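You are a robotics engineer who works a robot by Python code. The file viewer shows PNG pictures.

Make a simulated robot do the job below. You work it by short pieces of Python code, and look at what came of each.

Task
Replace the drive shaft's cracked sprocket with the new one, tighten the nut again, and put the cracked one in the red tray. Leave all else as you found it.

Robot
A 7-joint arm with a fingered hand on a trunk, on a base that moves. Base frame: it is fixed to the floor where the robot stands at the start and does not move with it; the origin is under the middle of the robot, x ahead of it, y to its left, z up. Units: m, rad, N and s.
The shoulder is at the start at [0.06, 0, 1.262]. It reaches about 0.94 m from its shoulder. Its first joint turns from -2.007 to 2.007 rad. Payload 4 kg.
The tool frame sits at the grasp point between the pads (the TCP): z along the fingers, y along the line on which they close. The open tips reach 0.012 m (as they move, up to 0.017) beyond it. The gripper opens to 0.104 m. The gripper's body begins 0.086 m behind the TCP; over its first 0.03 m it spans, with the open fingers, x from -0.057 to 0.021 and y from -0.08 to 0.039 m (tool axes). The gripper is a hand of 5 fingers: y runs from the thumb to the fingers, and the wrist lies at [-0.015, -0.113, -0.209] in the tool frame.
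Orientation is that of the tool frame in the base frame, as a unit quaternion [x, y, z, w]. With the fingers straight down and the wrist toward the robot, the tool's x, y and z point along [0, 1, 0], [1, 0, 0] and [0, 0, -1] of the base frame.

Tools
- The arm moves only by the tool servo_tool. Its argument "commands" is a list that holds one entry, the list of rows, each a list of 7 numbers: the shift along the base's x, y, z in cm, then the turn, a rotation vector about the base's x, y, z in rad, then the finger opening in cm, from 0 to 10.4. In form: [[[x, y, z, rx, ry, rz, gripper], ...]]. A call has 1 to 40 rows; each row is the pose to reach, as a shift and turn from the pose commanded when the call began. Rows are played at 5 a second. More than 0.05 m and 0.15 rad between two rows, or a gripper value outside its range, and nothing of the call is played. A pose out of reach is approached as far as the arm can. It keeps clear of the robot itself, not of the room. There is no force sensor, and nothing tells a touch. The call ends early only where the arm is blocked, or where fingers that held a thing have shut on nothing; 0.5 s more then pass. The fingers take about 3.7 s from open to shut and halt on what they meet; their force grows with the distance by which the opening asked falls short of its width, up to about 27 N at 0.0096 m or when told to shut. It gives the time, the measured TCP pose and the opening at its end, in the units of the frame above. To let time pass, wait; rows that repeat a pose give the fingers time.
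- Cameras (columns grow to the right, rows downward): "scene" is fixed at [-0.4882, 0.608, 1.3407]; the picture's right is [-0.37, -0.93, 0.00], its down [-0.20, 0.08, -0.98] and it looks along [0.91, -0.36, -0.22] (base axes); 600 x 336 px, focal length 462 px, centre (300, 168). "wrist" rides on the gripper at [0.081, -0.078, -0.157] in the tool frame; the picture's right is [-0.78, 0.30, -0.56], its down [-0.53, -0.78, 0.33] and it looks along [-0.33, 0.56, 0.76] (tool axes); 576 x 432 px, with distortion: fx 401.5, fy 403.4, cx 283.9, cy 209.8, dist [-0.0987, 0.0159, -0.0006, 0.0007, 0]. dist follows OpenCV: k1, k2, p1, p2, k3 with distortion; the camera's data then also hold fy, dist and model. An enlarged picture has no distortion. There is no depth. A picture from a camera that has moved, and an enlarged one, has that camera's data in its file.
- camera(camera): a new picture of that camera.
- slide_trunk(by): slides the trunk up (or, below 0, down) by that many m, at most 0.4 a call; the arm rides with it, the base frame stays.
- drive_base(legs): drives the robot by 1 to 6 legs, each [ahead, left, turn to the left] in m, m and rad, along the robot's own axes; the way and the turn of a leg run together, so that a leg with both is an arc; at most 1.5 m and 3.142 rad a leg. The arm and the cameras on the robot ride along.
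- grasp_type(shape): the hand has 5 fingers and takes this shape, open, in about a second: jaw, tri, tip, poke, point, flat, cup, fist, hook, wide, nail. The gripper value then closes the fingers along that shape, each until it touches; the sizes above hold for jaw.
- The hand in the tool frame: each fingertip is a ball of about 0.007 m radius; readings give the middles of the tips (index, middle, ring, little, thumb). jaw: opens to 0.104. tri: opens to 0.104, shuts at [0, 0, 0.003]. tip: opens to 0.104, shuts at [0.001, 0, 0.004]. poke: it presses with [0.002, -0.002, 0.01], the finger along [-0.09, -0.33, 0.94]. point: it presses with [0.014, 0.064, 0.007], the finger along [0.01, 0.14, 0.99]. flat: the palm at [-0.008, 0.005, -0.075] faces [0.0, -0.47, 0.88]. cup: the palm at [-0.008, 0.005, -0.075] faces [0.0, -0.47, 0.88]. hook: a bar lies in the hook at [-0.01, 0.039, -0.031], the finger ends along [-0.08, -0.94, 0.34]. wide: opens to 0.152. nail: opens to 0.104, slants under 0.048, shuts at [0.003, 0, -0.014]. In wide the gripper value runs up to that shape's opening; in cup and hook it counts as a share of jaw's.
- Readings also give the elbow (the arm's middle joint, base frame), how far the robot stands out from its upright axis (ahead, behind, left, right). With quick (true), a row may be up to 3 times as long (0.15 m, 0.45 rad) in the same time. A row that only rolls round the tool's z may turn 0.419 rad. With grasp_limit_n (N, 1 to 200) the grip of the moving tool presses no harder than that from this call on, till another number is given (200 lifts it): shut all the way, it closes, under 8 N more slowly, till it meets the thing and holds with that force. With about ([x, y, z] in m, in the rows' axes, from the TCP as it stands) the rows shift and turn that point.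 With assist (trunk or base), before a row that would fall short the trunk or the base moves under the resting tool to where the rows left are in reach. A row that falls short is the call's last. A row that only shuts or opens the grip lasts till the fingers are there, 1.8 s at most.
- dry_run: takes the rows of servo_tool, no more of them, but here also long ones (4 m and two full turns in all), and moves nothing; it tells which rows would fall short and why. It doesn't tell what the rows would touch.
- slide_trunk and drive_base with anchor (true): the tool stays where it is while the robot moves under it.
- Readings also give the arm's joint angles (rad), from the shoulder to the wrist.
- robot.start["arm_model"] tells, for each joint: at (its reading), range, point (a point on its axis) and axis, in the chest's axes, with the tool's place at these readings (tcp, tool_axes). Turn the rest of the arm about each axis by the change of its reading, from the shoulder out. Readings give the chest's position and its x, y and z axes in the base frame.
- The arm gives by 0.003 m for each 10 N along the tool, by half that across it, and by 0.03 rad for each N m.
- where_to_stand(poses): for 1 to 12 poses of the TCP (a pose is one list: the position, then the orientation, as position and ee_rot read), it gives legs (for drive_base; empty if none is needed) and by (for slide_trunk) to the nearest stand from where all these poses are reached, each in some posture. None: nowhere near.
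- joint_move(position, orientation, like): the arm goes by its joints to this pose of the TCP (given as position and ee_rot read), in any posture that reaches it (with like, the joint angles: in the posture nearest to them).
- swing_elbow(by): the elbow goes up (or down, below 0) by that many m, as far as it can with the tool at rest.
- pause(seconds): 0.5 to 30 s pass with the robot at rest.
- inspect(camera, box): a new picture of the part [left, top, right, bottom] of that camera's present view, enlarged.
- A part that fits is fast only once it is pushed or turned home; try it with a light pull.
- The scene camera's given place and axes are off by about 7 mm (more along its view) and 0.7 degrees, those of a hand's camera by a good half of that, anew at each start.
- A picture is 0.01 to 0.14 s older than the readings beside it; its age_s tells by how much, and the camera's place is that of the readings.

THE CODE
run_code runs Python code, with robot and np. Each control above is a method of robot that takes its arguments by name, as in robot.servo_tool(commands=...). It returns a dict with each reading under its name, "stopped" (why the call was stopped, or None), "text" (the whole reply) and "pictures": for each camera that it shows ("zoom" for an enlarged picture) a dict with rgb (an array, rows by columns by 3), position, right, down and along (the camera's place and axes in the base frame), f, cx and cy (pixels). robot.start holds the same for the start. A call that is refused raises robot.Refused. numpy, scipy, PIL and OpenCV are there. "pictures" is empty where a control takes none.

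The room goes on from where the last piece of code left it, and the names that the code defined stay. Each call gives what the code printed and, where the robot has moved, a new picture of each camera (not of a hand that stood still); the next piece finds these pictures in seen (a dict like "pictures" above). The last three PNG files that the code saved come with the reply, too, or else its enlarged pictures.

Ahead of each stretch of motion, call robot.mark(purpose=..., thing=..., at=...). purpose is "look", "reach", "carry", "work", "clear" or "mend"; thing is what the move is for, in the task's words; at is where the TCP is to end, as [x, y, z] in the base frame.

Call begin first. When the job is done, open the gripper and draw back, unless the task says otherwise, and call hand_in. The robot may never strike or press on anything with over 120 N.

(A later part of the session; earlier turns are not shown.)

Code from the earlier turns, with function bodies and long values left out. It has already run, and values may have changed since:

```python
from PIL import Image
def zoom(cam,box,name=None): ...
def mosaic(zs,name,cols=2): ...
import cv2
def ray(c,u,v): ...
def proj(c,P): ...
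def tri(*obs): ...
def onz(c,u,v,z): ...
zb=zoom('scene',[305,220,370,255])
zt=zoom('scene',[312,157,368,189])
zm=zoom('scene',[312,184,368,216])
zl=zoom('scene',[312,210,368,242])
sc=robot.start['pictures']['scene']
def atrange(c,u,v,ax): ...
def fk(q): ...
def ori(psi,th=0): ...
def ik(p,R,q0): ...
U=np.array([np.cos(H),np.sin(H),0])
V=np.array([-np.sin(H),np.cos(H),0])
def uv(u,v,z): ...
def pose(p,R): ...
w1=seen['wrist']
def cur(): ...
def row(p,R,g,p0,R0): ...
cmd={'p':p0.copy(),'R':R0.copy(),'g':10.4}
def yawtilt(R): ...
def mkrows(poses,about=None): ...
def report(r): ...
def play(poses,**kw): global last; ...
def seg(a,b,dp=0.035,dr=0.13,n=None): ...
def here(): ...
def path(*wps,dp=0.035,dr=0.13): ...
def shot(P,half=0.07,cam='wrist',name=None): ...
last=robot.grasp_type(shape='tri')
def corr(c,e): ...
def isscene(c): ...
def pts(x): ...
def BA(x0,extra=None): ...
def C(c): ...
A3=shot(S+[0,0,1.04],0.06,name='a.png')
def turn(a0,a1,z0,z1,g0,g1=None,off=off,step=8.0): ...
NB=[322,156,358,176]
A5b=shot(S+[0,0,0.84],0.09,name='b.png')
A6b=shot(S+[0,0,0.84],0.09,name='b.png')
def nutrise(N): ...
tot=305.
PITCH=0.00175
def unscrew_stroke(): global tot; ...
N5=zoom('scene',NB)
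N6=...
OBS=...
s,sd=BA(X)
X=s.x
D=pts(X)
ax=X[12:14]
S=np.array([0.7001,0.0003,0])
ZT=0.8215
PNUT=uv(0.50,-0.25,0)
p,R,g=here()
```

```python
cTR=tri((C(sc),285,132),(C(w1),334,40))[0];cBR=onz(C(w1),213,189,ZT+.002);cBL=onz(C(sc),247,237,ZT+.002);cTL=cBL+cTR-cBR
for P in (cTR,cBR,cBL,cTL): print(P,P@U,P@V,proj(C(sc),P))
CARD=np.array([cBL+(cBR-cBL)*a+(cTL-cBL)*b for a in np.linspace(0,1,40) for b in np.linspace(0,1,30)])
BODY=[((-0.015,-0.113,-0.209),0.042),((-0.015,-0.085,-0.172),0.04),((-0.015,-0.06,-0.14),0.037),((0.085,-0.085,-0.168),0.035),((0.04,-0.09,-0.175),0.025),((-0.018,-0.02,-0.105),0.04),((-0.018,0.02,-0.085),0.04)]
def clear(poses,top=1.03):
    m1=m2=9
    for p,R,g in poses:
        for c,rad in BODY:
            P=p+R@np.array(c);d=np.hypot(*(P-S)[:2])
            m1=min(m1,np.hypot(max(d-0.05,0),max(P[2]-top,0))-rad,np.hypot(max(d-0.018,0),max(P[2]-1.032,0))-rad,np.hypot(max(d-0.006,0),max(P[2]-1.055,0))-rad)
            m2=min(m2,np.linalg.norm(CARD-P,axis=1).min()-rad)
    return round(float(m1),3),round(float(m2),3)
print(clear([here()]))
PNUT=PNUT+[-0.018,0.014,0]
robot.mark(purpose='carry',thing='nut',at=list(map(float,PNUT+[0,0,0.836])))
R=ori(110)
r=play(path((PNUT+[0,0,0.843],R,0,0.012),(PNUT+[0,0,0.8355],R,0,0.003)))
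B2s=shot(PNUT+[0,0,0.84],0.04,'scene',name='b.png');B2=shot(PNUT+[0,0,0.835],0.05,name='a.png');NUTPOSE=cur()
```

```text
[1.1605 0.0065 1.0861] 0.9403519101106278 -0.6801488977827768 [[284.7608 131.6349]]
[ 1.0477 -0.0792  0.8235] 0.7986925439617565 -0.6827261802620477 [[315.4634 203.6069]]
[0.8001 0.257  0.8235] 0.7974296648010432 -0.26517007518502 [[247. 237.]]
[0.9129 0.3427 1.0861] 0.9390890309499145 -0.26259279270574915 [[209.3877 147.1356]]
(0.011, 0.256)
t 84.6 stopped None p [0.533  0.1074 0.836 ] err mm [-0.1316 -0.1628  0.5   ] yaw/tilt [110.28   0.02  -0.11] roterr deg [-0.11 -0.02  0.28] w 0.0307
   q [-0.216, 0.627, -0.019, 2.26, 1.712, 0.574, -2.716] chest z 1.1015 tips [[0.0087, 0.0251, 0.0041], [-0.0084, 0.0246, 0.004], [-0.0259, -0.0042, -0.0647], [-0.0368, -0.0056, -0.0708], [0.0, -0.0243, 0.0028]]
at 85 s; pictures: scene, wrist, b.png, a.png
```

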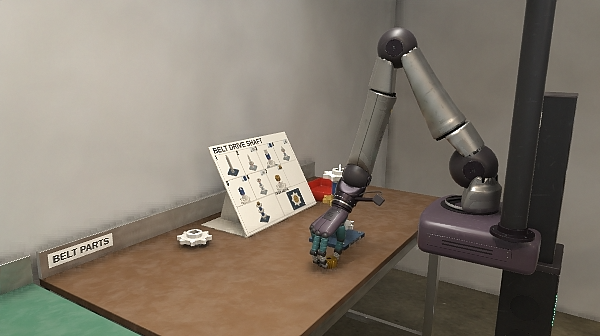

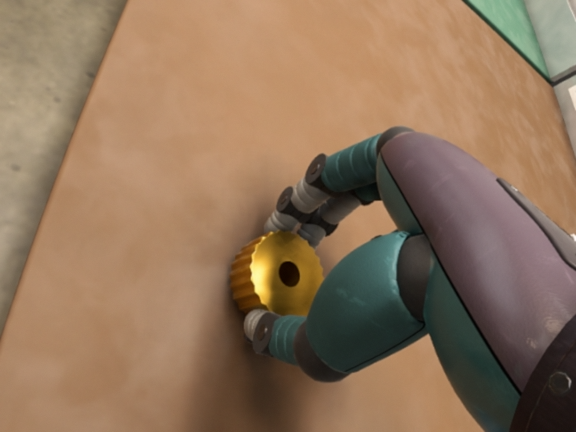

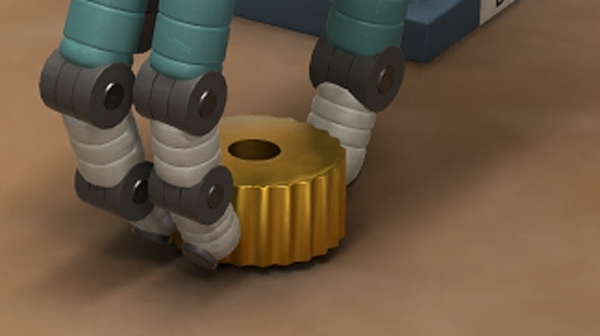

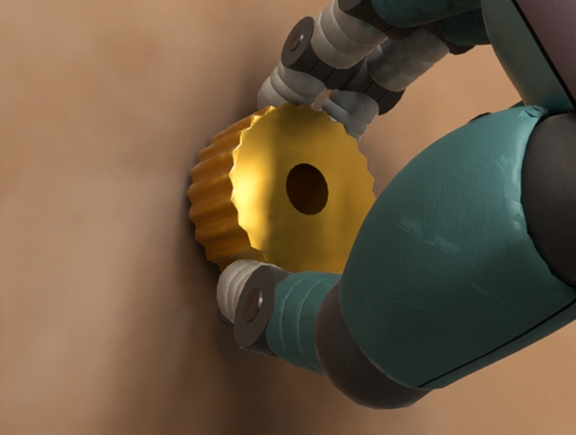

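```python
def dry(poses):
    idx=np.unique(np.linspace(0,len(poses)-1,min(40,len(poses))).round().astype(int))
    t=robot.dry_run(commands=[mkrows([poses[i] for i in idx])])['text'].split('\n')[0]
    return t
def safe(poses,top=1.03,**kw):
    d=dry(poses);c=clear(poses,top);print(len(poses),d,c)
    if 'every row' in d and min(c)>0.008: return play(poses,**kw)
    print('NOT PLAYED')
robot.mark(purpose='clear',thing='nut',at=list(map(float,PNUT+[0,0,0.88])))
r=play([(cmd['p'],R,6.2)]+seg((cmd['p'],R,6.2),(PNUT+[0,0,0.88],R,6.2),0.022))
B3=shot(PNUT+[0,0,0.84],0.04,name='c.png')
robot.mark(purpose='reach',thing='top sprocket',at=[0.70,0.0,1.024])
r=safe(path((PNUT+[0.01,0,1.02],ori(75),8.5),(uv(0.52,-0.33,1.10),ori(45),10.0),(S+[0,0,1.085],ori(13.4),10.4)))
B4=shot(S+[0,0,1.035],0.055,name='a.png');B4s=zoom('scene',[318,157,362,182],'b.png')
```

```text
t 86.8 stopped None p [0.5335 0.1058 0.881 ] err mm [ 0.3684 -1.7628  1.    ] yaw/tilt [110.28   0.02  -0.11] roterr deg [-0.11 -0.02  0.28] w 0.0638
   q [-0.227, 0.469, -0.033, 2.278, 1.491, 0.574, -2.457] chest z 1.1015 tips [[0.0088, 0.0379, 0.0038], [-0.0079, 0.0375, 0.0043], [-0.025, -0.0079, -0.055], [-0.0354, -0.0084, -0.0618], [-0.0005, -0.0389, 0.0032]]
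15 every row is in reach (0.058, 0.288)
t 90.6 stopped None p [0.6995 0.0005 1.0866] err mm [-0.6  0.2  1.6] yaw/tilt [13.24 -0.07 -0.09] roterr deg [-0.09  0.07 -0.16] w 0.0983
   q [0.178, -0.14, 0.218, 2.155, -0.447, 0.578, 0.764] chest z 1.1014 tips [[0.0071, 0.054, 0.0039], [-0.0094, 0.0597, 0.0037], [-0.025, -0.0079, -0.055], [-0.0354, -0.0084, -0.0618], [-0.0001, -0.0588, 0.0022]]
at 91 s; pictures: scene, wrist, c.png, a.png, b.png
```

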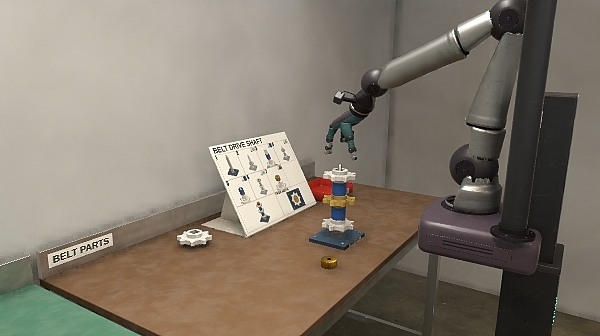

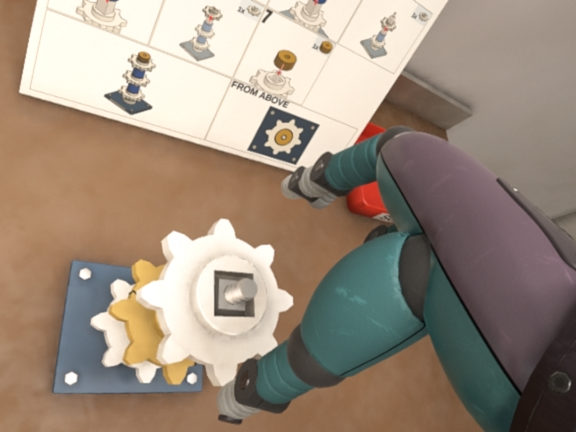

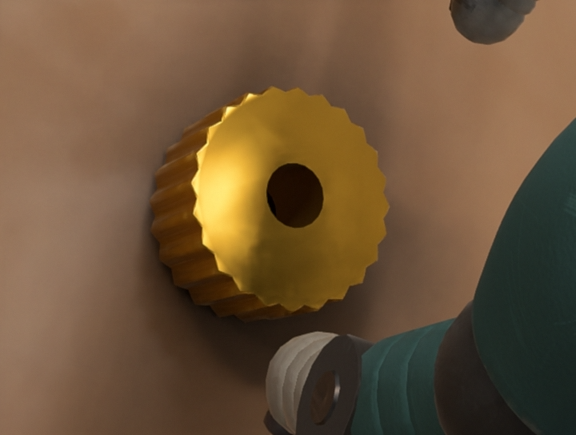

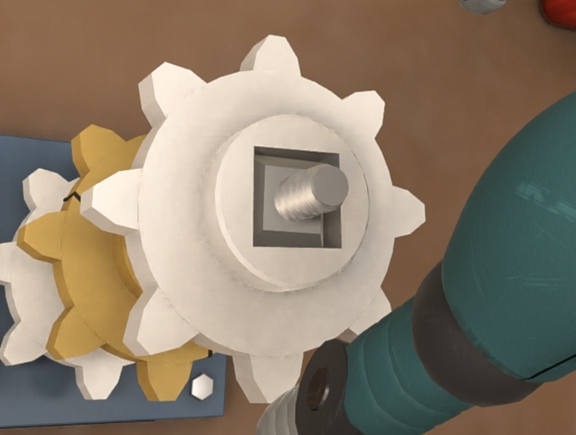

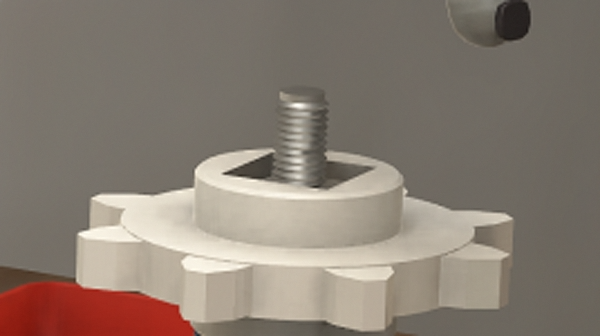

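```python
NUTXY=onz(C(B3),295,195,ZT+0.02);print(NUTXY)
B5=shot(S+[0,0,1.037],0.022)
def big(z,name,k=2): Image.fromarray(z['rgb'] if isinstance(z,dict) else z).resize((int(z['rgb'].shape[1]*k),int(z['rgb'].shape[0]*k)),Image.BICUBIC).save(name)
big(B5,'a.png')
def sq(c,ps,z):
    P=np.array([onz(C(c),*p,z) for p in ps]);e=np.roll(P,-1,0)-P
    print('centre',P.mean(0),'sides',np.linalg.norm(e,axis=1),'ang',np.degrees(np.arctan2(e[:,1],e[:,0]))%90)
    return P
sq(B4,[(254,146),(339.5,153),(341.5,248.5),(253,246.5)],1.037)
def rect(c,ctr,z,half=0.06,n=800,yaw=0):
    g=np.linspace(-half,half,n);a,b=np.meshgrid(g,g)
    y=np.radians(yaw);u=np.array([np.cos(y),np.sin(y),0]);v=np.array([-np.sin(y),np.cos(y),0])
    P=np.array([ctr[0],ctr[1],z])-b.reshape(-1,1)*u-a.reshape(-1,1)*v
    m=proj(C(c),P).reshape(n,n,2).astype(np.float32)-0.5
    return cv2.remap(c['rgb'],m[...,0],m[...,1],cv2.INTER_CUBIC)
Image.fromarray(rect(B4,S,1.0255,yaw=35.9)).save('b.png')
```

```text
[0.5339 0.1074 0.8415]
centre [ 0.7001 -0.0007  1.037 ] sides [0.0261 0.0262 0.026  0.026 ] ang [38.2606 37.5737 37.8284 37.9317]
at 91 s; pictures: a.png, b.png
```

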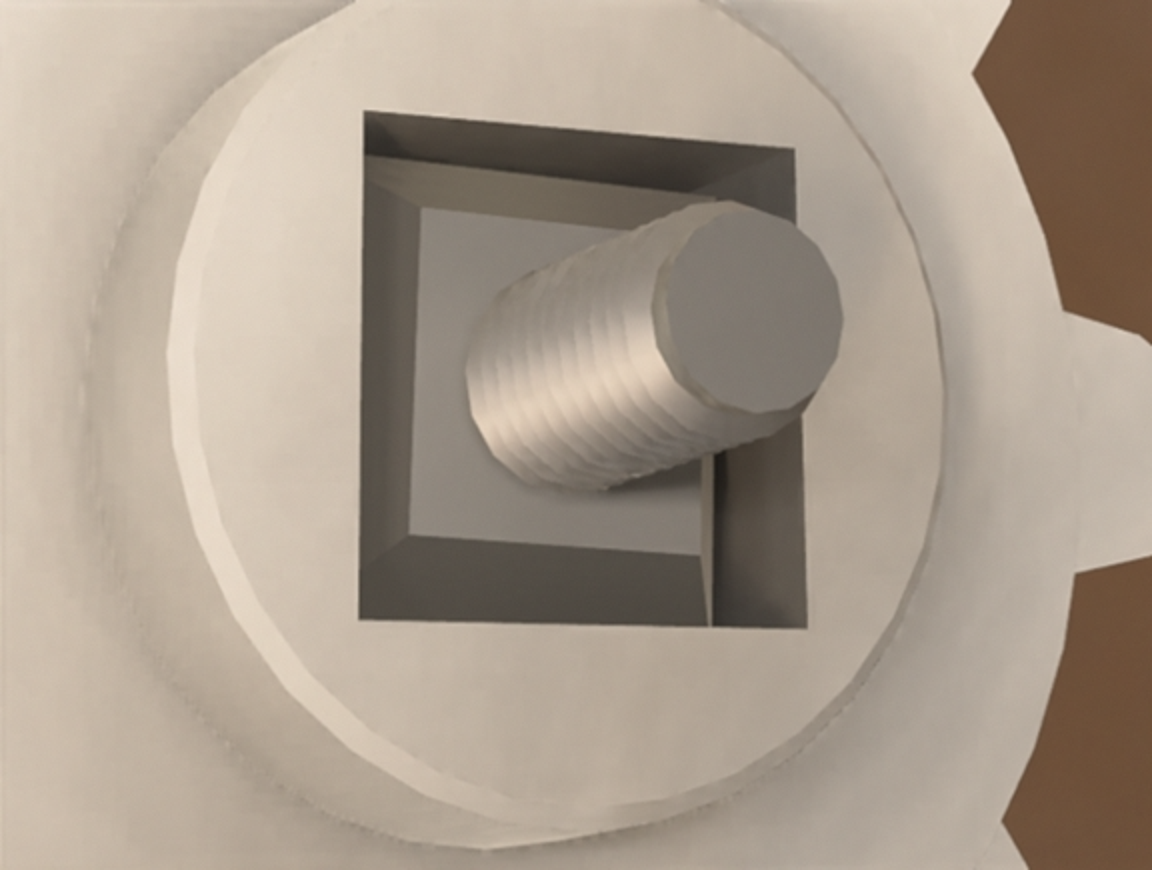

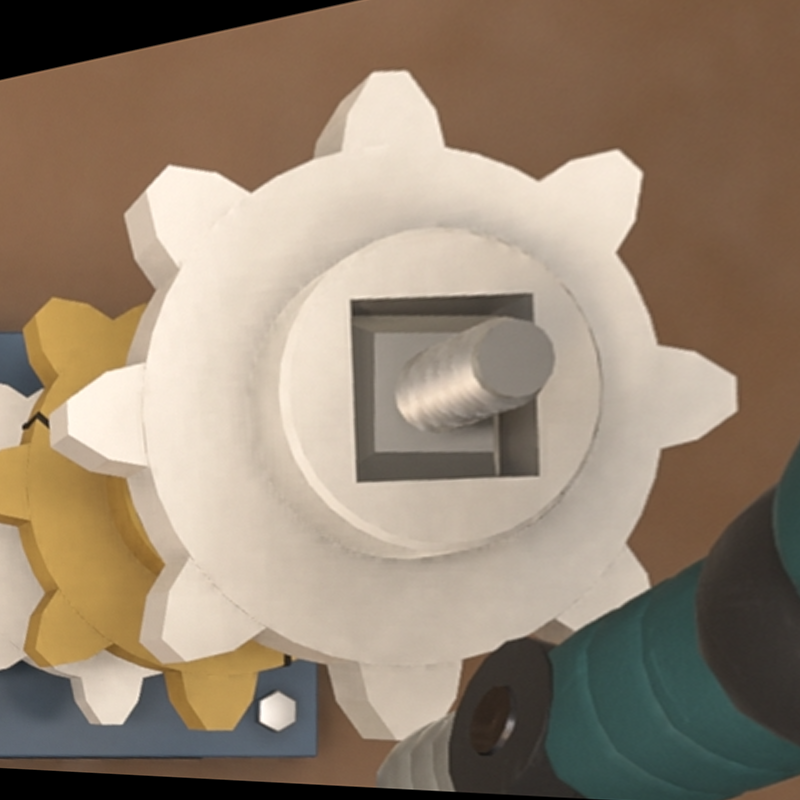

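```python
sq(B5,[(210.5,104),(205,267),(350,277.5)],1.033)
R=ori(14.5)
r=play(path((S+[0,0,1.05],R,10.4,0.02),(S+[0,0,1.023],R,10.4,0.01)))
C1=shot(S+[0,0,1.025],0.065,name='a.png')
if not r['stopped']:
    r=play([(cmd['p'],R,0.0)],grasp_limit_n=15)
C2=shot(S+[0,0,1.025],0.065,name='b.png');C2s=shot(S+[0,0,1.055],0.06,'scene',name='c.png')
```

```text
centre [ 0.6965 -0.0004  1.033 ] sides [0.0172 0.0172 0.0243] ang [36.1617 35.851  80.9805]
t 92.1 stopped None p [0.6996 0.     1.025 ] err mm [-0.5 -0.3  2. ] yaw/tilt [14.29 -0.16 -0.02] roterr deg [-0.16 -0.02 -0.21] w 0.0983
   q [0.213, -0.023, 0.265, 2.265, -0.723, 0.394, 1.047] chest z 1.1014 tips [[0.0071, 0.054, 0.0039], [-0.0094, 0.0597, 0.0037], [-0.025, -0.0079, -0.055], [-0.0354, -0.0084, -0.0618], [-0.0001, -0.0588, 0.0022]]
t 94.0 stopped None p [0.6986 0.0002 1.0238] err mm [-1.5 -0.1  0.8] yaw/tilt [14.29 -0.23 -0.11] roterr deg [-0.25  0.05 -0.21] w 0.0744
   q [0.213, -0.023, 0.265, 2.265, -0.723, 0.394, 1.045] chest z 1.1014 tips [[0.0074, 0.0508, 0.004], [-0.008, 0.0457, 0.0037], [-0.0241, -0.0066, -0.0623], [-0.0358, -0.0067, -0.067], [-0.0001, -0.0427, 0.0029]]
at 94 s; pictures: scene, wrist, a.png, b.png, c.png
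```

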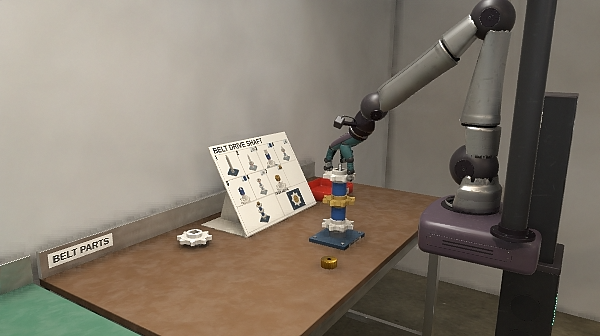

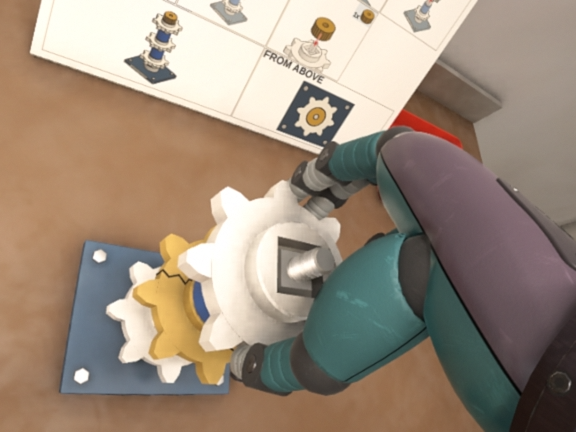

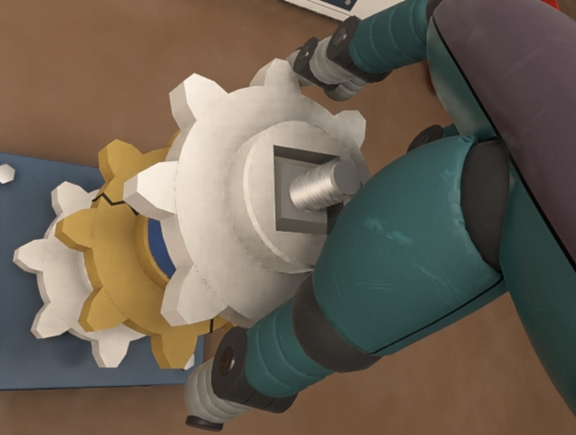

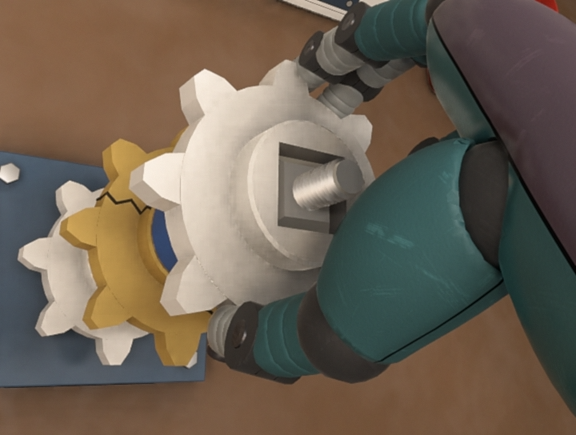

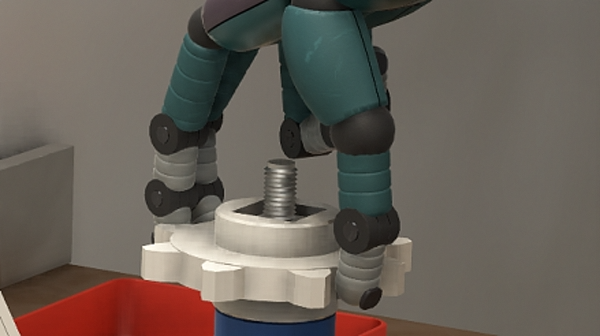

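```python
PTOP=uv(0.66,-0.20,0)
robot.mark(purpose='carry',thing='top sprocket',at=list(map(float,PTOP+[0,0,0.844])))
r=play(path((S+[0,0,1.06],R,0,0.008),(S+[0,0,1.10],R,0,0.015)))
C3=shot(cmd['p'],0.065,name='a.png');C3s=shot(S+[0,0,1.07],0.07,'scene',name='b.png')
```

```text
t 96.2 stopped None p [ 0.7004 -0.      1.1005] err mm [ 0.3 -0.3  0.5] yaw/tilt [14.29 -0.23 -0.11] roterr deg [-0.25  0.05 -0.21] w 0.0753
   q [0.168, -0.162, 0.199, 2.133, -0.398, 0.607, 0.691] chest z 1.1014 tips [[0.0074, 0.0508, 0.004], [-0.008, 0.0457, 0.0037], [-0.0252, -0.0039, -0.0659], [-0.037, -0.0063, -0.0714], [-0.0001, -0.0427, 0.0029]]
at 96 s; pictures: scene, wrist, a.png, b.png
```

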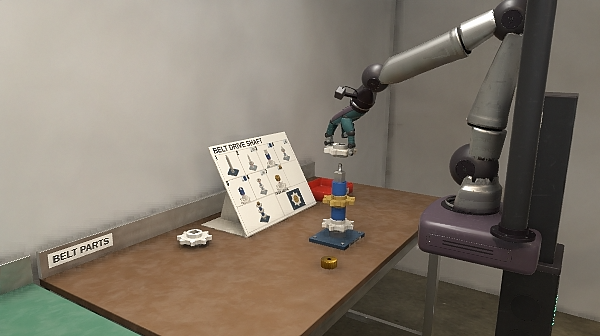

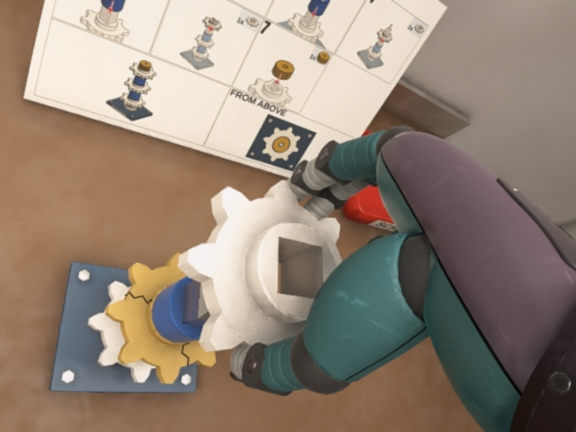

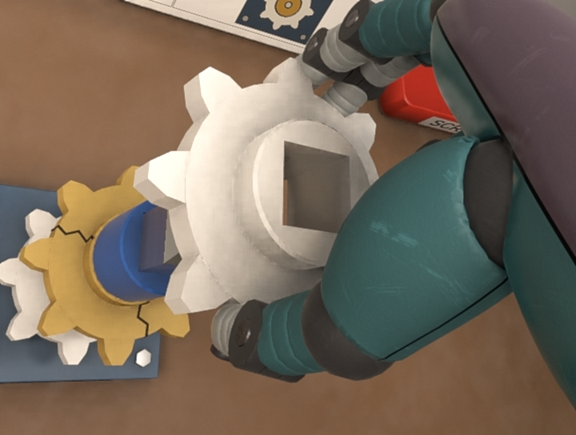

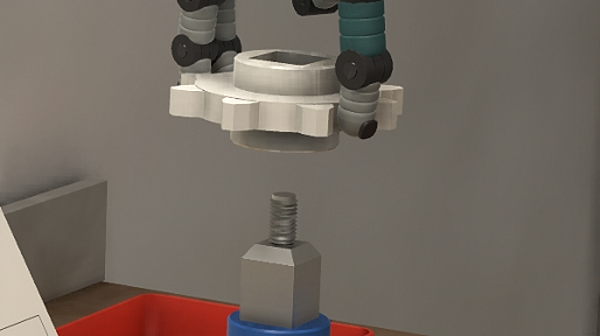

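```python
r=safe(path((uv(0.60,-0.31,1.09),R,0),(PTOP+[0.008,-0.02,1.02],R,0),(PTOP+[0,0,0.95],R,0),(PTOP+[0,0,0.875],R,0),(PTOP+[0,0,0.852],R,0,0.012),(PTOP+[0,0,0.843],R,0,0.003)))
C4=shot(PTOP+[0,0,0.845],0.065,name='a.png');C4s=shot(PTOP+[0,0,0.845],0.05,'scene',name='b.png');TOPPOSE=cur()
C4t=zoom('scene',[318,160,362,192],'c.png')
```

```text
20 every row is in reach (0.088, 0.125)
t 100.6 stopped None p [0.651  0.2288 0.8425] err mm [ 0.2851  0.3923 -0.5   ] yaw/tilt [14.29 -0.23 -0.11] roterr deg [-0.25  0.05 -0.21] w 0.0772
   q [-0.365, 0.789, 0.244, 1.819, -1.473, 0.663, 2.175] chest z 1.1012 tips [[0.0098, 0.0521, 0.0042], [-0.009, 0.0461, 0.0038], [-0.0252, -0.0039, -0.0659], [-0.037, -0.0063, -0.0714], [0.0005, -0.0423, 0.0027]]
at 101 s; pictures: scene, wrist, a.png, b.png, c.png
```

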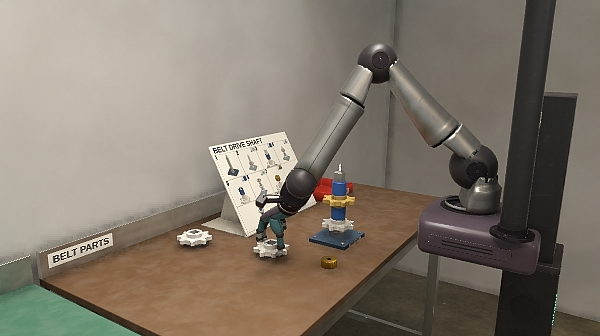

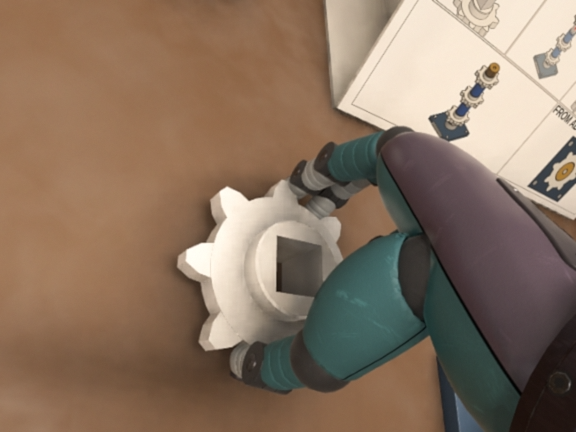

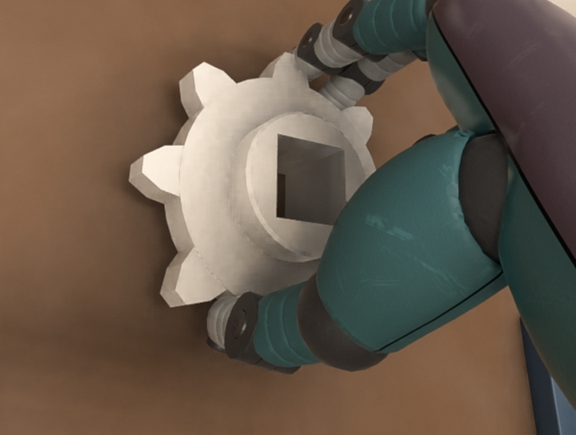

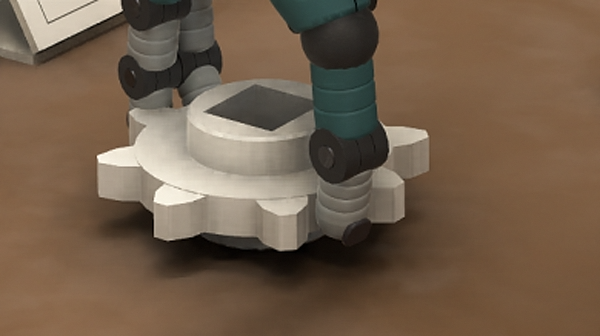

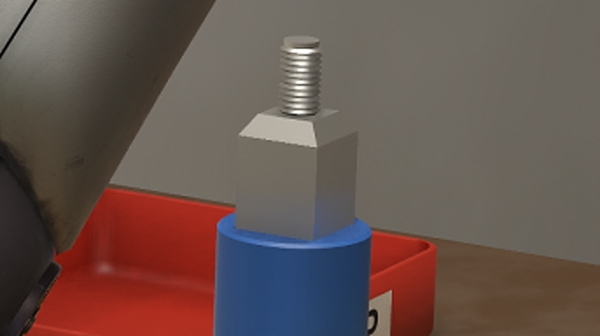

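```python
robot.mark(purpose='clear',thing='top sprocket',at=list(map(float,PTOP+[0,0,0.90])))
r=play([(cmd['p'],R,10.4)]+seg((cmd['p'],R,10.4),(PTOP+[0,0,0.90],R,10.4),0.02))
D1=shot(PTOP+[0,0,0.85],0.06,name='c.png')
robot.mark(purpose='reach',thing='spacer',at=[0.70,0.0,0.997])
r=safe(path((PTOP+[0.008,-0.02,1.02],R,9),(uv(0.60,-0.31,1.095),R,8),(S+[0,0,1.085],R,7),(S+[0,0,1.03],R,6.4,0.025)))
D2=shot(S+[0,0,1.01],0.045,name='a.png');D2s=shot(S+[0,0,1.05],0.06,'scene',name='b.png')
```

```text
t 103.5 stopped None p [0.6503 0.2263 0.8986] err mm [-0.4149 -2.1077 -1.4   ] yaw/tilt [14.29 -0.23 -0.11] roterr deg [-0.25  0.05 -0.21] w 0.0974
   q [-0.304, 0.66, 0.323, 1.834, -1.328, 0.716, 1.995] chest z 1.1017 tips [[0.0089, 0.0589, 0.003], [-0.0085, 0.0603, 0.0033], [-0.0249, -0.0068, -0.0557], [-0.0359, -0.0074, -0.062], [0.0002, -0.0601, 0.0019]]
15 every row is in reach (0.024, 0.166)
t 107.3 stopped None p [ 0.6986 -0.0008  1.0313] err mm [-1.5 -1.1  1.3] yaw/tilt [14.29 -0.23 -0.11] roterr deg [-0.25  0.05 -0.21] w 0.0651
   q [0.195, -0.042, 0.248, 2.257, -0.672, 0.414, 0.993] chest z 1.1007 tips [[0.008, 0.0386, 0.0044], [-0.0088, 0.039, 0.004], [-0.0252, -0.0082, -0.0556], [-0.0377, -0.0089, -0.0618], [-0.0002, -0.0386, 0.0026]]
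at 107 s; pictures: scene, wrist, c.png, a.png, b.png
```

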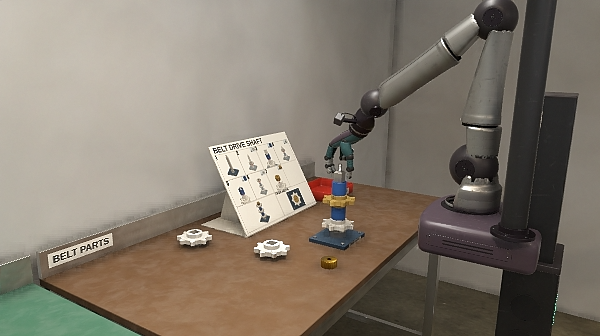

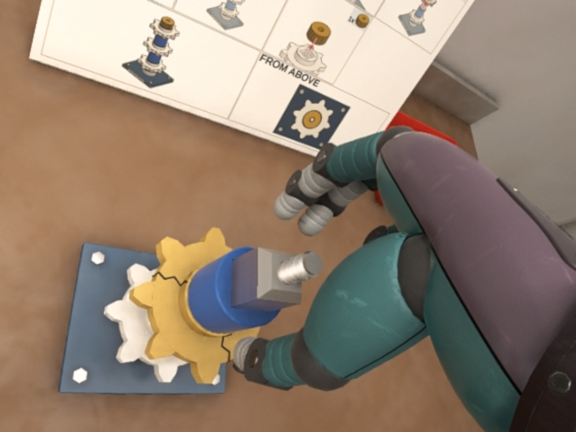

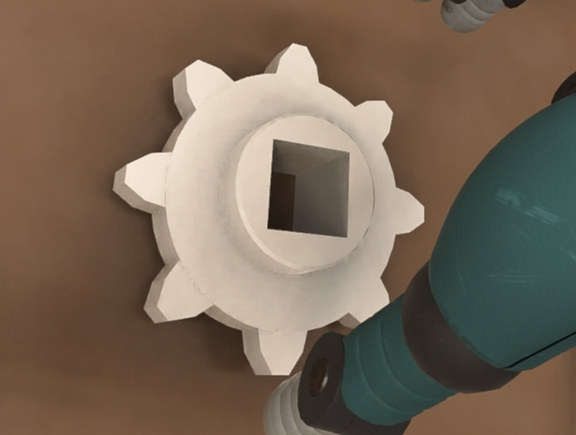

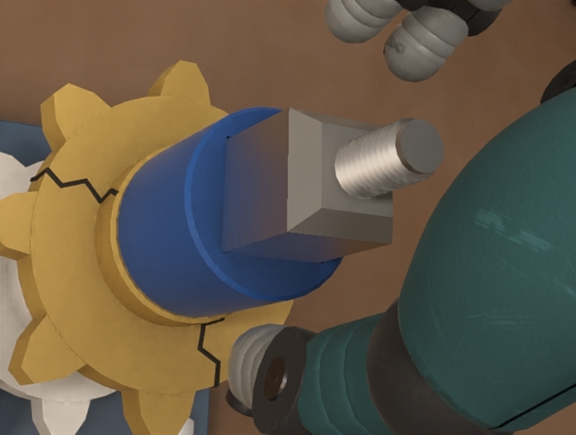

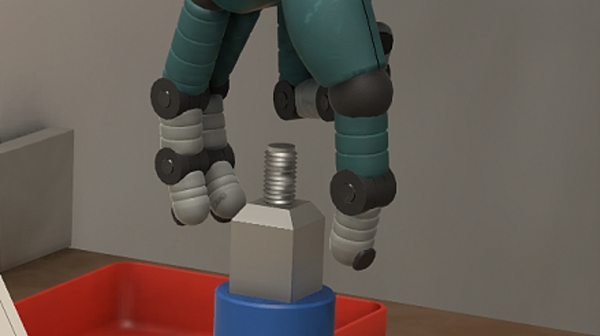

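```python
PT_=sq(D1,[(273.5,139),(350,152),(347,237.5),(267.5,229)],ZT+0.036)
r=play(path((S+[0.001,0.0005,0.996],R,6.0,0.009)))
if not r['stopped']: r=play([(cmd['p'],R,0.0)],grasp_limit_n=15)
D3=shot(S+[0,0,1.0],0.045,name='a.png');D3s=shot(S+[0,0,1.025],0.06,'scene',name='b.png')
```

```text
centre [0.6529 0.2278 0.8575] sides [0.0257 0.0257 0.0255 0.0256] ang [35.3757 34.5971 35.2419 35.1734]
t 108.6 stopped None p [0.6991 0.0002 0.9974] err mm [-2.  -0.6  1.4] yaw/tilt [14.29 -0.23 -0.11] roterr deg [-0.25  0.05 -0.21] w 0.0619
   q [0.188, 0.049, 0.248, 2.297, -0.956, 0.339, 1.288] chest z 1.1007 tips [[0.0083, 0.0364, 0.0039], [-0.0093, 0.0385, 0.0038], [-0.0253, -0.0076, -0.056], [-0.0358, -0.0077, -0.0624], [-0.0001, -0.0381, 0.0031]]
t 110.4 stopped None p [ 0.6993 -0.0003  0.997 ] err mm [-1.8 -1.1  1. ] yaw/tilt [14.29 -0.23 -0.11] roterr deg [-0.25  0.05 -0.21] w 0.0363
   q [0.188, 0.049, 0.248, 2.297, -0.958, 0.339, 1.288] chest z 1.1007 tips [[0.0084, 0.0243, 0.0045], [-0.0088, 0.0237, 0.0042], [-0.0246, -0.0065, -0.06], [-0.0356, -0.0076, -0.0661], [0.0, -0.0277, 0.0022]]
at 110 s; pictures: scene, wrist, a.png, b.png
```

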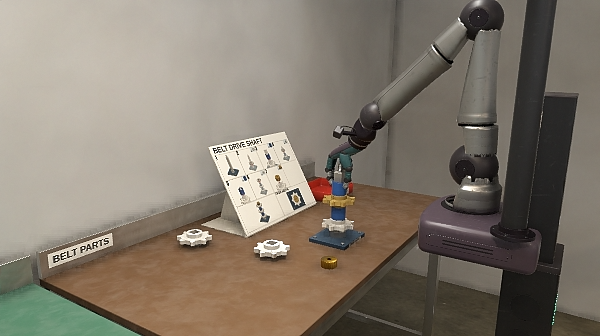

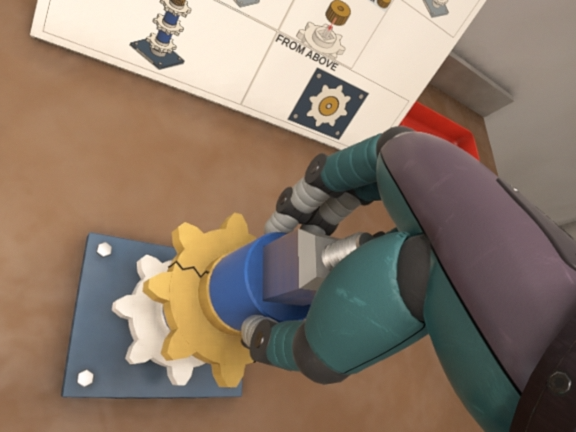

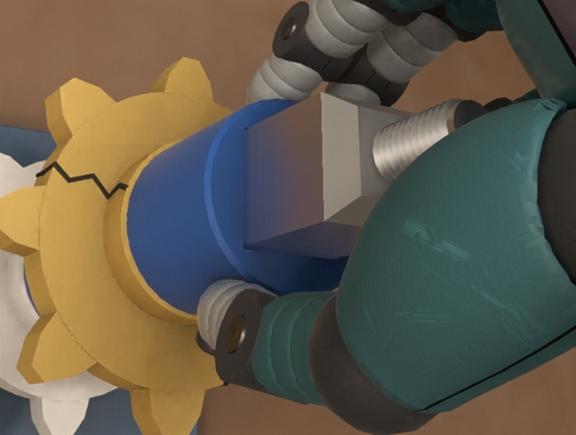

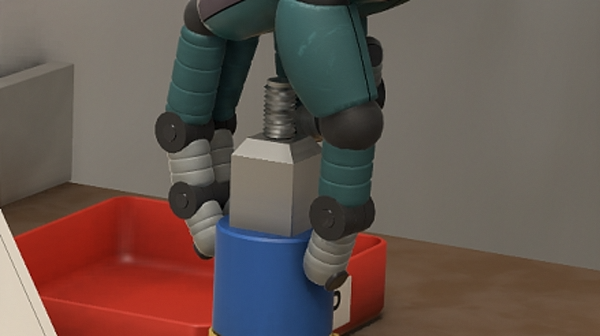

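```python
PSP=uv(0.54,-0.10,0)
robot.mark(purpose='carry',thing='spacer',at=list(map(float,PSP+[0,0,0.857])))
r=play(path((S+[0,0,1.004],R,0,0.007),(S+[0,0,1.07],R,0,0.01),(S+[0,0,1.11],R,0,0.015)))
D4=shot(cmd['p']-[0,0,0.012],0.045,name='a.png');D4s=shot(S+[0,0,1.08],0.06,'scene',name='b.png')
```

```text
t 114.1 stopped None p [0.699  0.0005 1.1097] err mm [-1.1  0.2 -0.3] yaw/tilt [14.29 -0.23 -0.11] roterr deg [-0.25  0.05 -0.21] w 0.0355
   q [0.148, -0.175, 0.18, 2.112, -0.38, 0.639, 0.668] chest z 1.1007 tips [[0.0084, 0.0243, 0.0045], [-0.0097, 0.0233, 0.0038], [-0.025, -0.0031, -0.066], [-0.0368, -0.0053, -0.069], [0.0, -0.0277, 0.0022]]
at 114 s; pictures: scene, wrist, a.png, b.png
```

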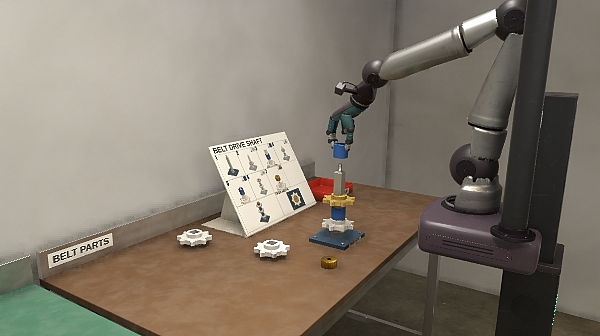

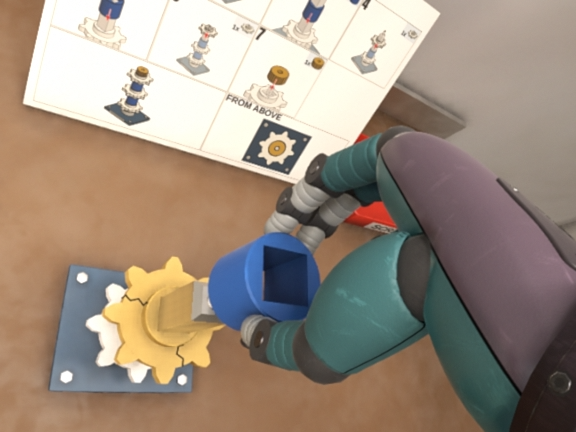

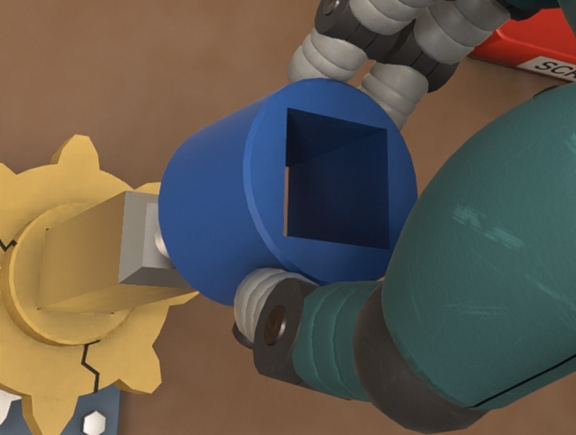

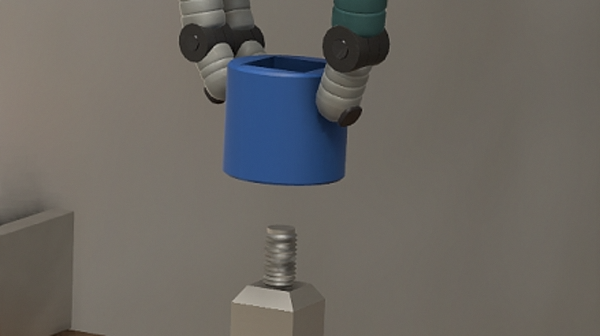

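```python
r=safe(path((uv(0.555,-0.29,1.09),R,0),(uv(0.545,-0.16,1.01),R,0),(PSP+[0,0,0.93],R,0),(PSP+[0,0,0.885],R,0,0.025),(PSP+[0,0,0.865],R,0,0.01),(PSP+[0,0,0.8565],R,0,0.003)))
D5=shot(PSP+[0,0,0.845],0.045,name='a.png');D5s=shot(PSP+[0,0,0.845],0.04,'scene',name='b.png');SPPOSE=cur()
D5t=zoom('scene',[305,160,375,210],'c.png')
```

```text
20 every row is in reach (0.094, 0.267)
t 119.3 stopped None p [0.4947 0.2374 0.8558] err mm [-0.1191 -0.831  -0.7   ] yaw/tilt [14.29 -0.23 -0.11] roterr deg [-0.25  0.05 -0.21] w 0.0355
   q [-0.494, 0.794, 0.546, 1.895, -1.424, 1.0, 2.386] chest z 1.101 tips [[0.0084, 0.0243, 0.0045], [-0.0097, 0.0233, 0.0038], [-0.025, -0.0031, -0.066], [-0.0368, -0.0053, -0.069], [0.001, -0.0282, 0.0033]]
at 119 s; pictures: scene, wrist, a.png, b.png, c.png
```

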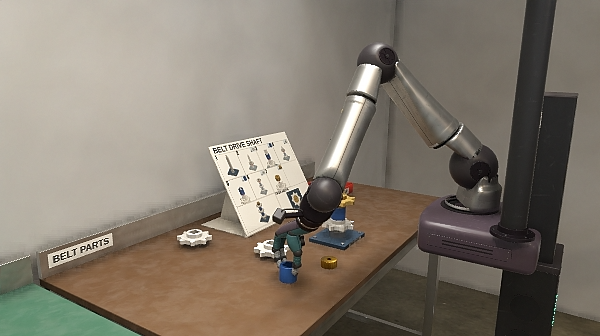

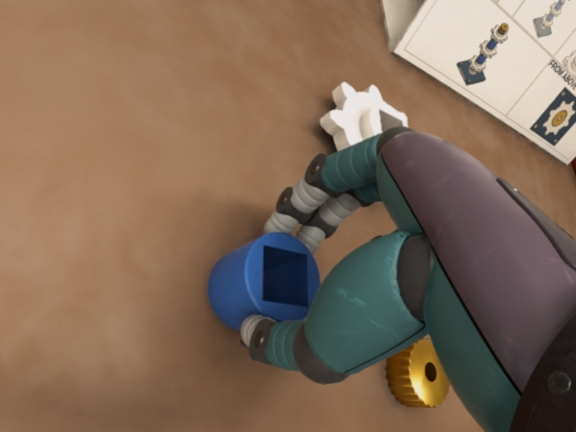

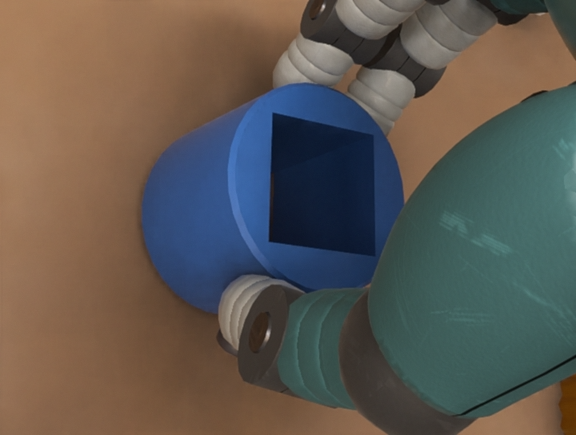

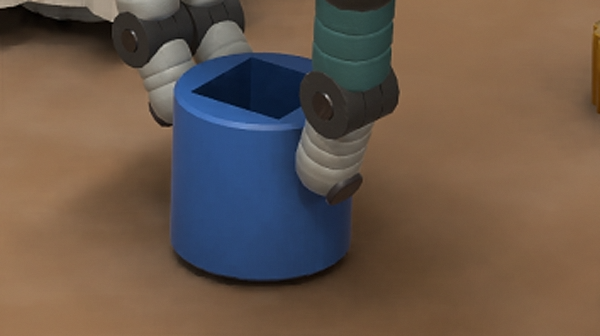

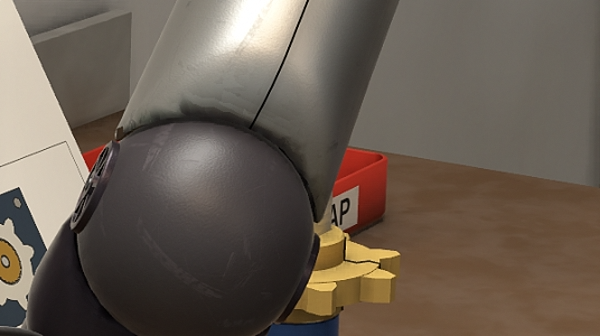

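```python
robot.mark(purpose='clear',thing='spacer',at=list(map(float,PSP+[0,0,0.90])))
r=play([(cmd['p'],R,6.4)]+seg((cmd['p'],R,6.4),(PSP+[0,0,0.90],R,6.4),0.022))
E1=shot(PSP+[0,0,0.85],0.04,name='c.png')
robot.mark(purpose='reach',thing='cracked sprocket',at=[0.70,0.0,0.945])
Rc=ori(-31.5,30)
r=safe(path((uv(0.545,-0.16,1.0),ori(0,10),8),(uv(0.555,-0.29,1.10),ori(-16,20),9.5),(S+[0,0,1.095],ori(-28,28),10.4),(S+[0,0,1.0],Rc,10.4,0.025)),top=0.96)
E2=shot(S+[0,0,0.97],0.075,name='a.png');E2s=shot(S+[0,0,1.02],0.09,'scene',name='b.png')
```

```text
t 121.3 stopped None p [0.4954 0.2381 0.9009] err mm [ 0.5809 -0.131   0.9   ] yaw/tilt [14.29 -0.23 -0.11] roterr deg [-0.25  0.05 -0.21] w 0.0639
   q [-0.447, 0.691, 0.609, 1.902, -1.332, 1.035, 2.278] chest z 1.1008 tips [[0.009, 0.0389, 0.0046], [-0.0084, 0.0393, 0.0037], [-0.0248, -0.0068, -0.0553], [-0.0363, -0.0076, -0.0623], [0.0001, -0.0402, 0.0031]]
17 every row is in reach (0.014, 0.29)
t 125.1 stopped None p [0.6999 0.     0.9998] err mm [-0.2 -0.3 -0.2] yaw/tilt [-31.72  29.85  -0.22] roterr deg [-0.01  0.27 -0.22] w 0.101
   q [0.22, 0.047, 0.428, 2.438, -1.517, 0.567, 2.894] chest z 1.1017 tips [[0.0091, 0.0587, 0.0035], [-0.0089, 0.0592, 0.0038], [-0.0248, -0.0068, -0.0553], [-0.0363, -0.0076, -0.0623], [0.0001, -0.0595, 0.0013]]
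at 125 s; pictures: scene, wrist, c.png, a.png, b.png
```

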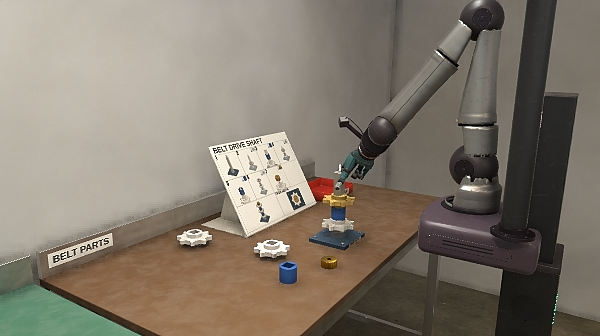

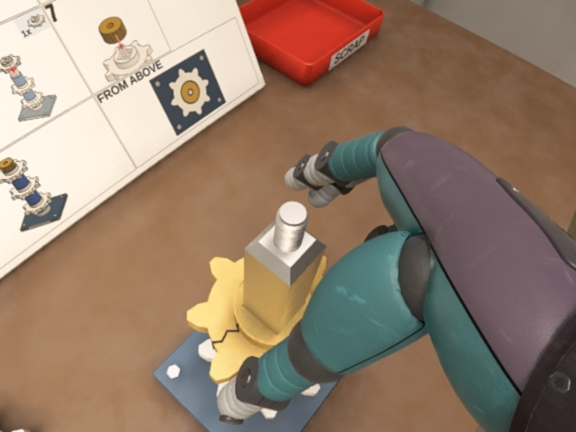

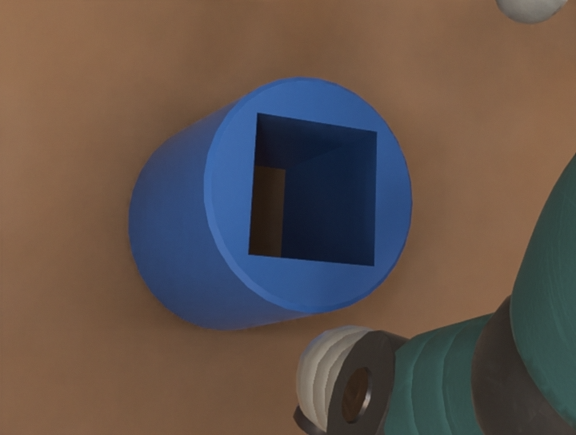

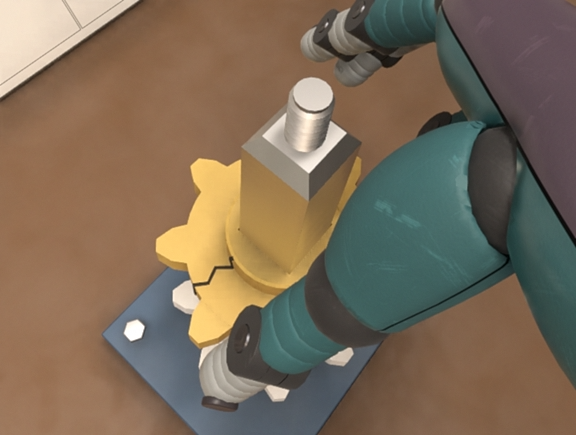

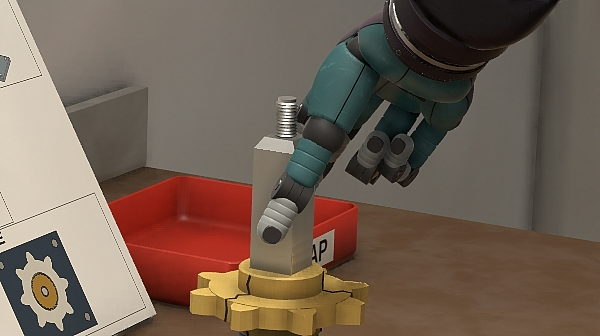

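```python
PS_=sq(E1,[(257.5,113),(377,131.5),(374,266),(248,254.5)],ZT+0.04)
for p in [(196,161),(156.5,245),(193,338)]:
    P=onz(C(E2),*p,0.9495)-S;print(np.hypot(*P[:2]),np.degrees(np.arctan2(P[1],P[0]))%45)
print(onz(C(E2),313,95,1.054))
Pc=S+[0,0,0.9445]+ori(-31.5)[:,0]*0.0005
ps=path((Pc+[0,0,0.025],Rc,10.4,0.015),(Pc,Rc,10.4,0.007))
print(dry(ps))
if 'every' in dry(ps): r=play(ps)
E3=shot(S+[0,0,0.96],0.07,name='a.png');E3s=shot(S+[0,0,0.985],0.075,'scene',name='b.png')
```

```text
centre [0.4934 0.2378 0.8615] sides [0.0257 0.0258 0.0258 0.0257] ang [35.9314 35.6246 35.7125 35.3871]
0.05058885451753847 34.53306471617105
0.050002632479718166 35.29286128270988
0.04979002898074219 35.39111174873074
[ 0.7017 -0.0003  1.054 ]
every row is in reach
t 130.0 stopped None p [0.6999 0.0014 0.9452] err mm [-0.4612  0.6737  0.7   ] yaw/tilt [-31.72  29.85  -0.22] roterr deg [-0.01  0.27 -0.22] w 0.101
   q [-1.393, 0.857, -1.379, 2.47, -1.0, -0.239, 2.782] chest z 1.101 tips [[0.0091, 0.0587, 0.0035], [-0.0089, 0.0592, 0.0038], [-0.0248, -0.0068, -0.0553], [-0.0363, -0.0076, -0.0623], [0.0001, -0.0595, 0.0013]]
at 130 s; pictures: scene, wrist, a.png, b.png
```

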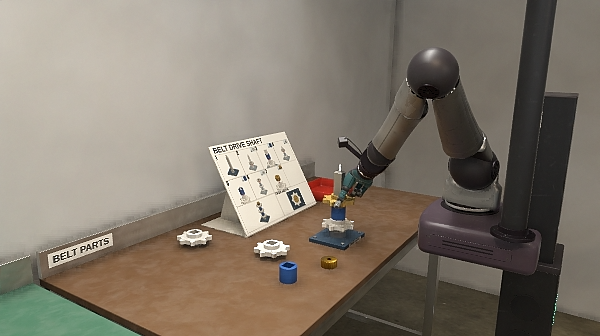

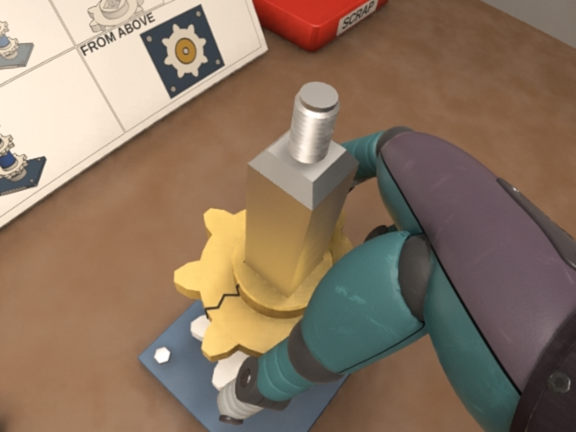

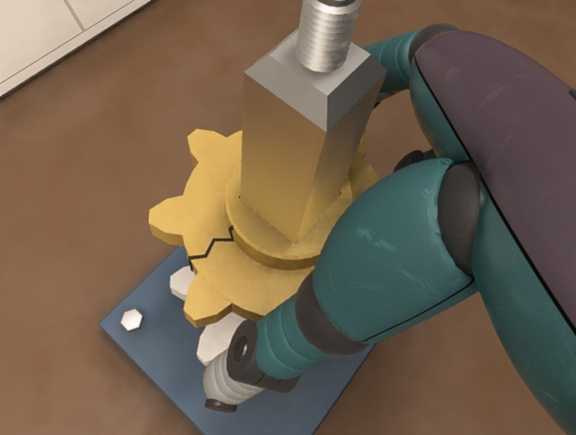

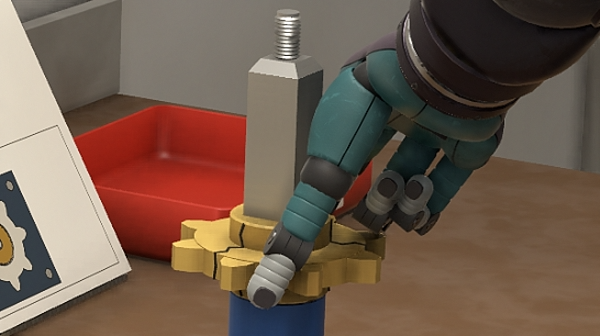

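```python
r=play([(cmd['p'],Rc,0.0)],grasp_limit_n=15)
print(last['elbow'])
E4=shot(S+[0,0,0.96],0.07,name='a.png');E4s=shot(S+[0,0,0.975],0.06,'scene',name='b.png')
```

```text
t 132.0 stopped None p [0.7001 0.0016 0.9452] err mm [-0.2612  0.8737  0.7   ] yaw/tilt [-31.72  29.85  -0.22] roterr deg [-0.01  0.27 -0.22] w 0.0746
   q [-1.393, 0.857, -1.379, 2.47, -0.998, -0.239, 2.782] chest z 1.101 tips [[0.0083, 0.0464, 0.0037], [-0.008, 0.0433, 0.004], [-0.0251, -0.0073, -0.0616], [-0.036, -0.0081, -0.0671], [0.0001, -0.044, 0.0033]]
[0.2705, 0.0231, 1.3285]
at 132 s; pictures: scene, wrist, a.png, b.png
```

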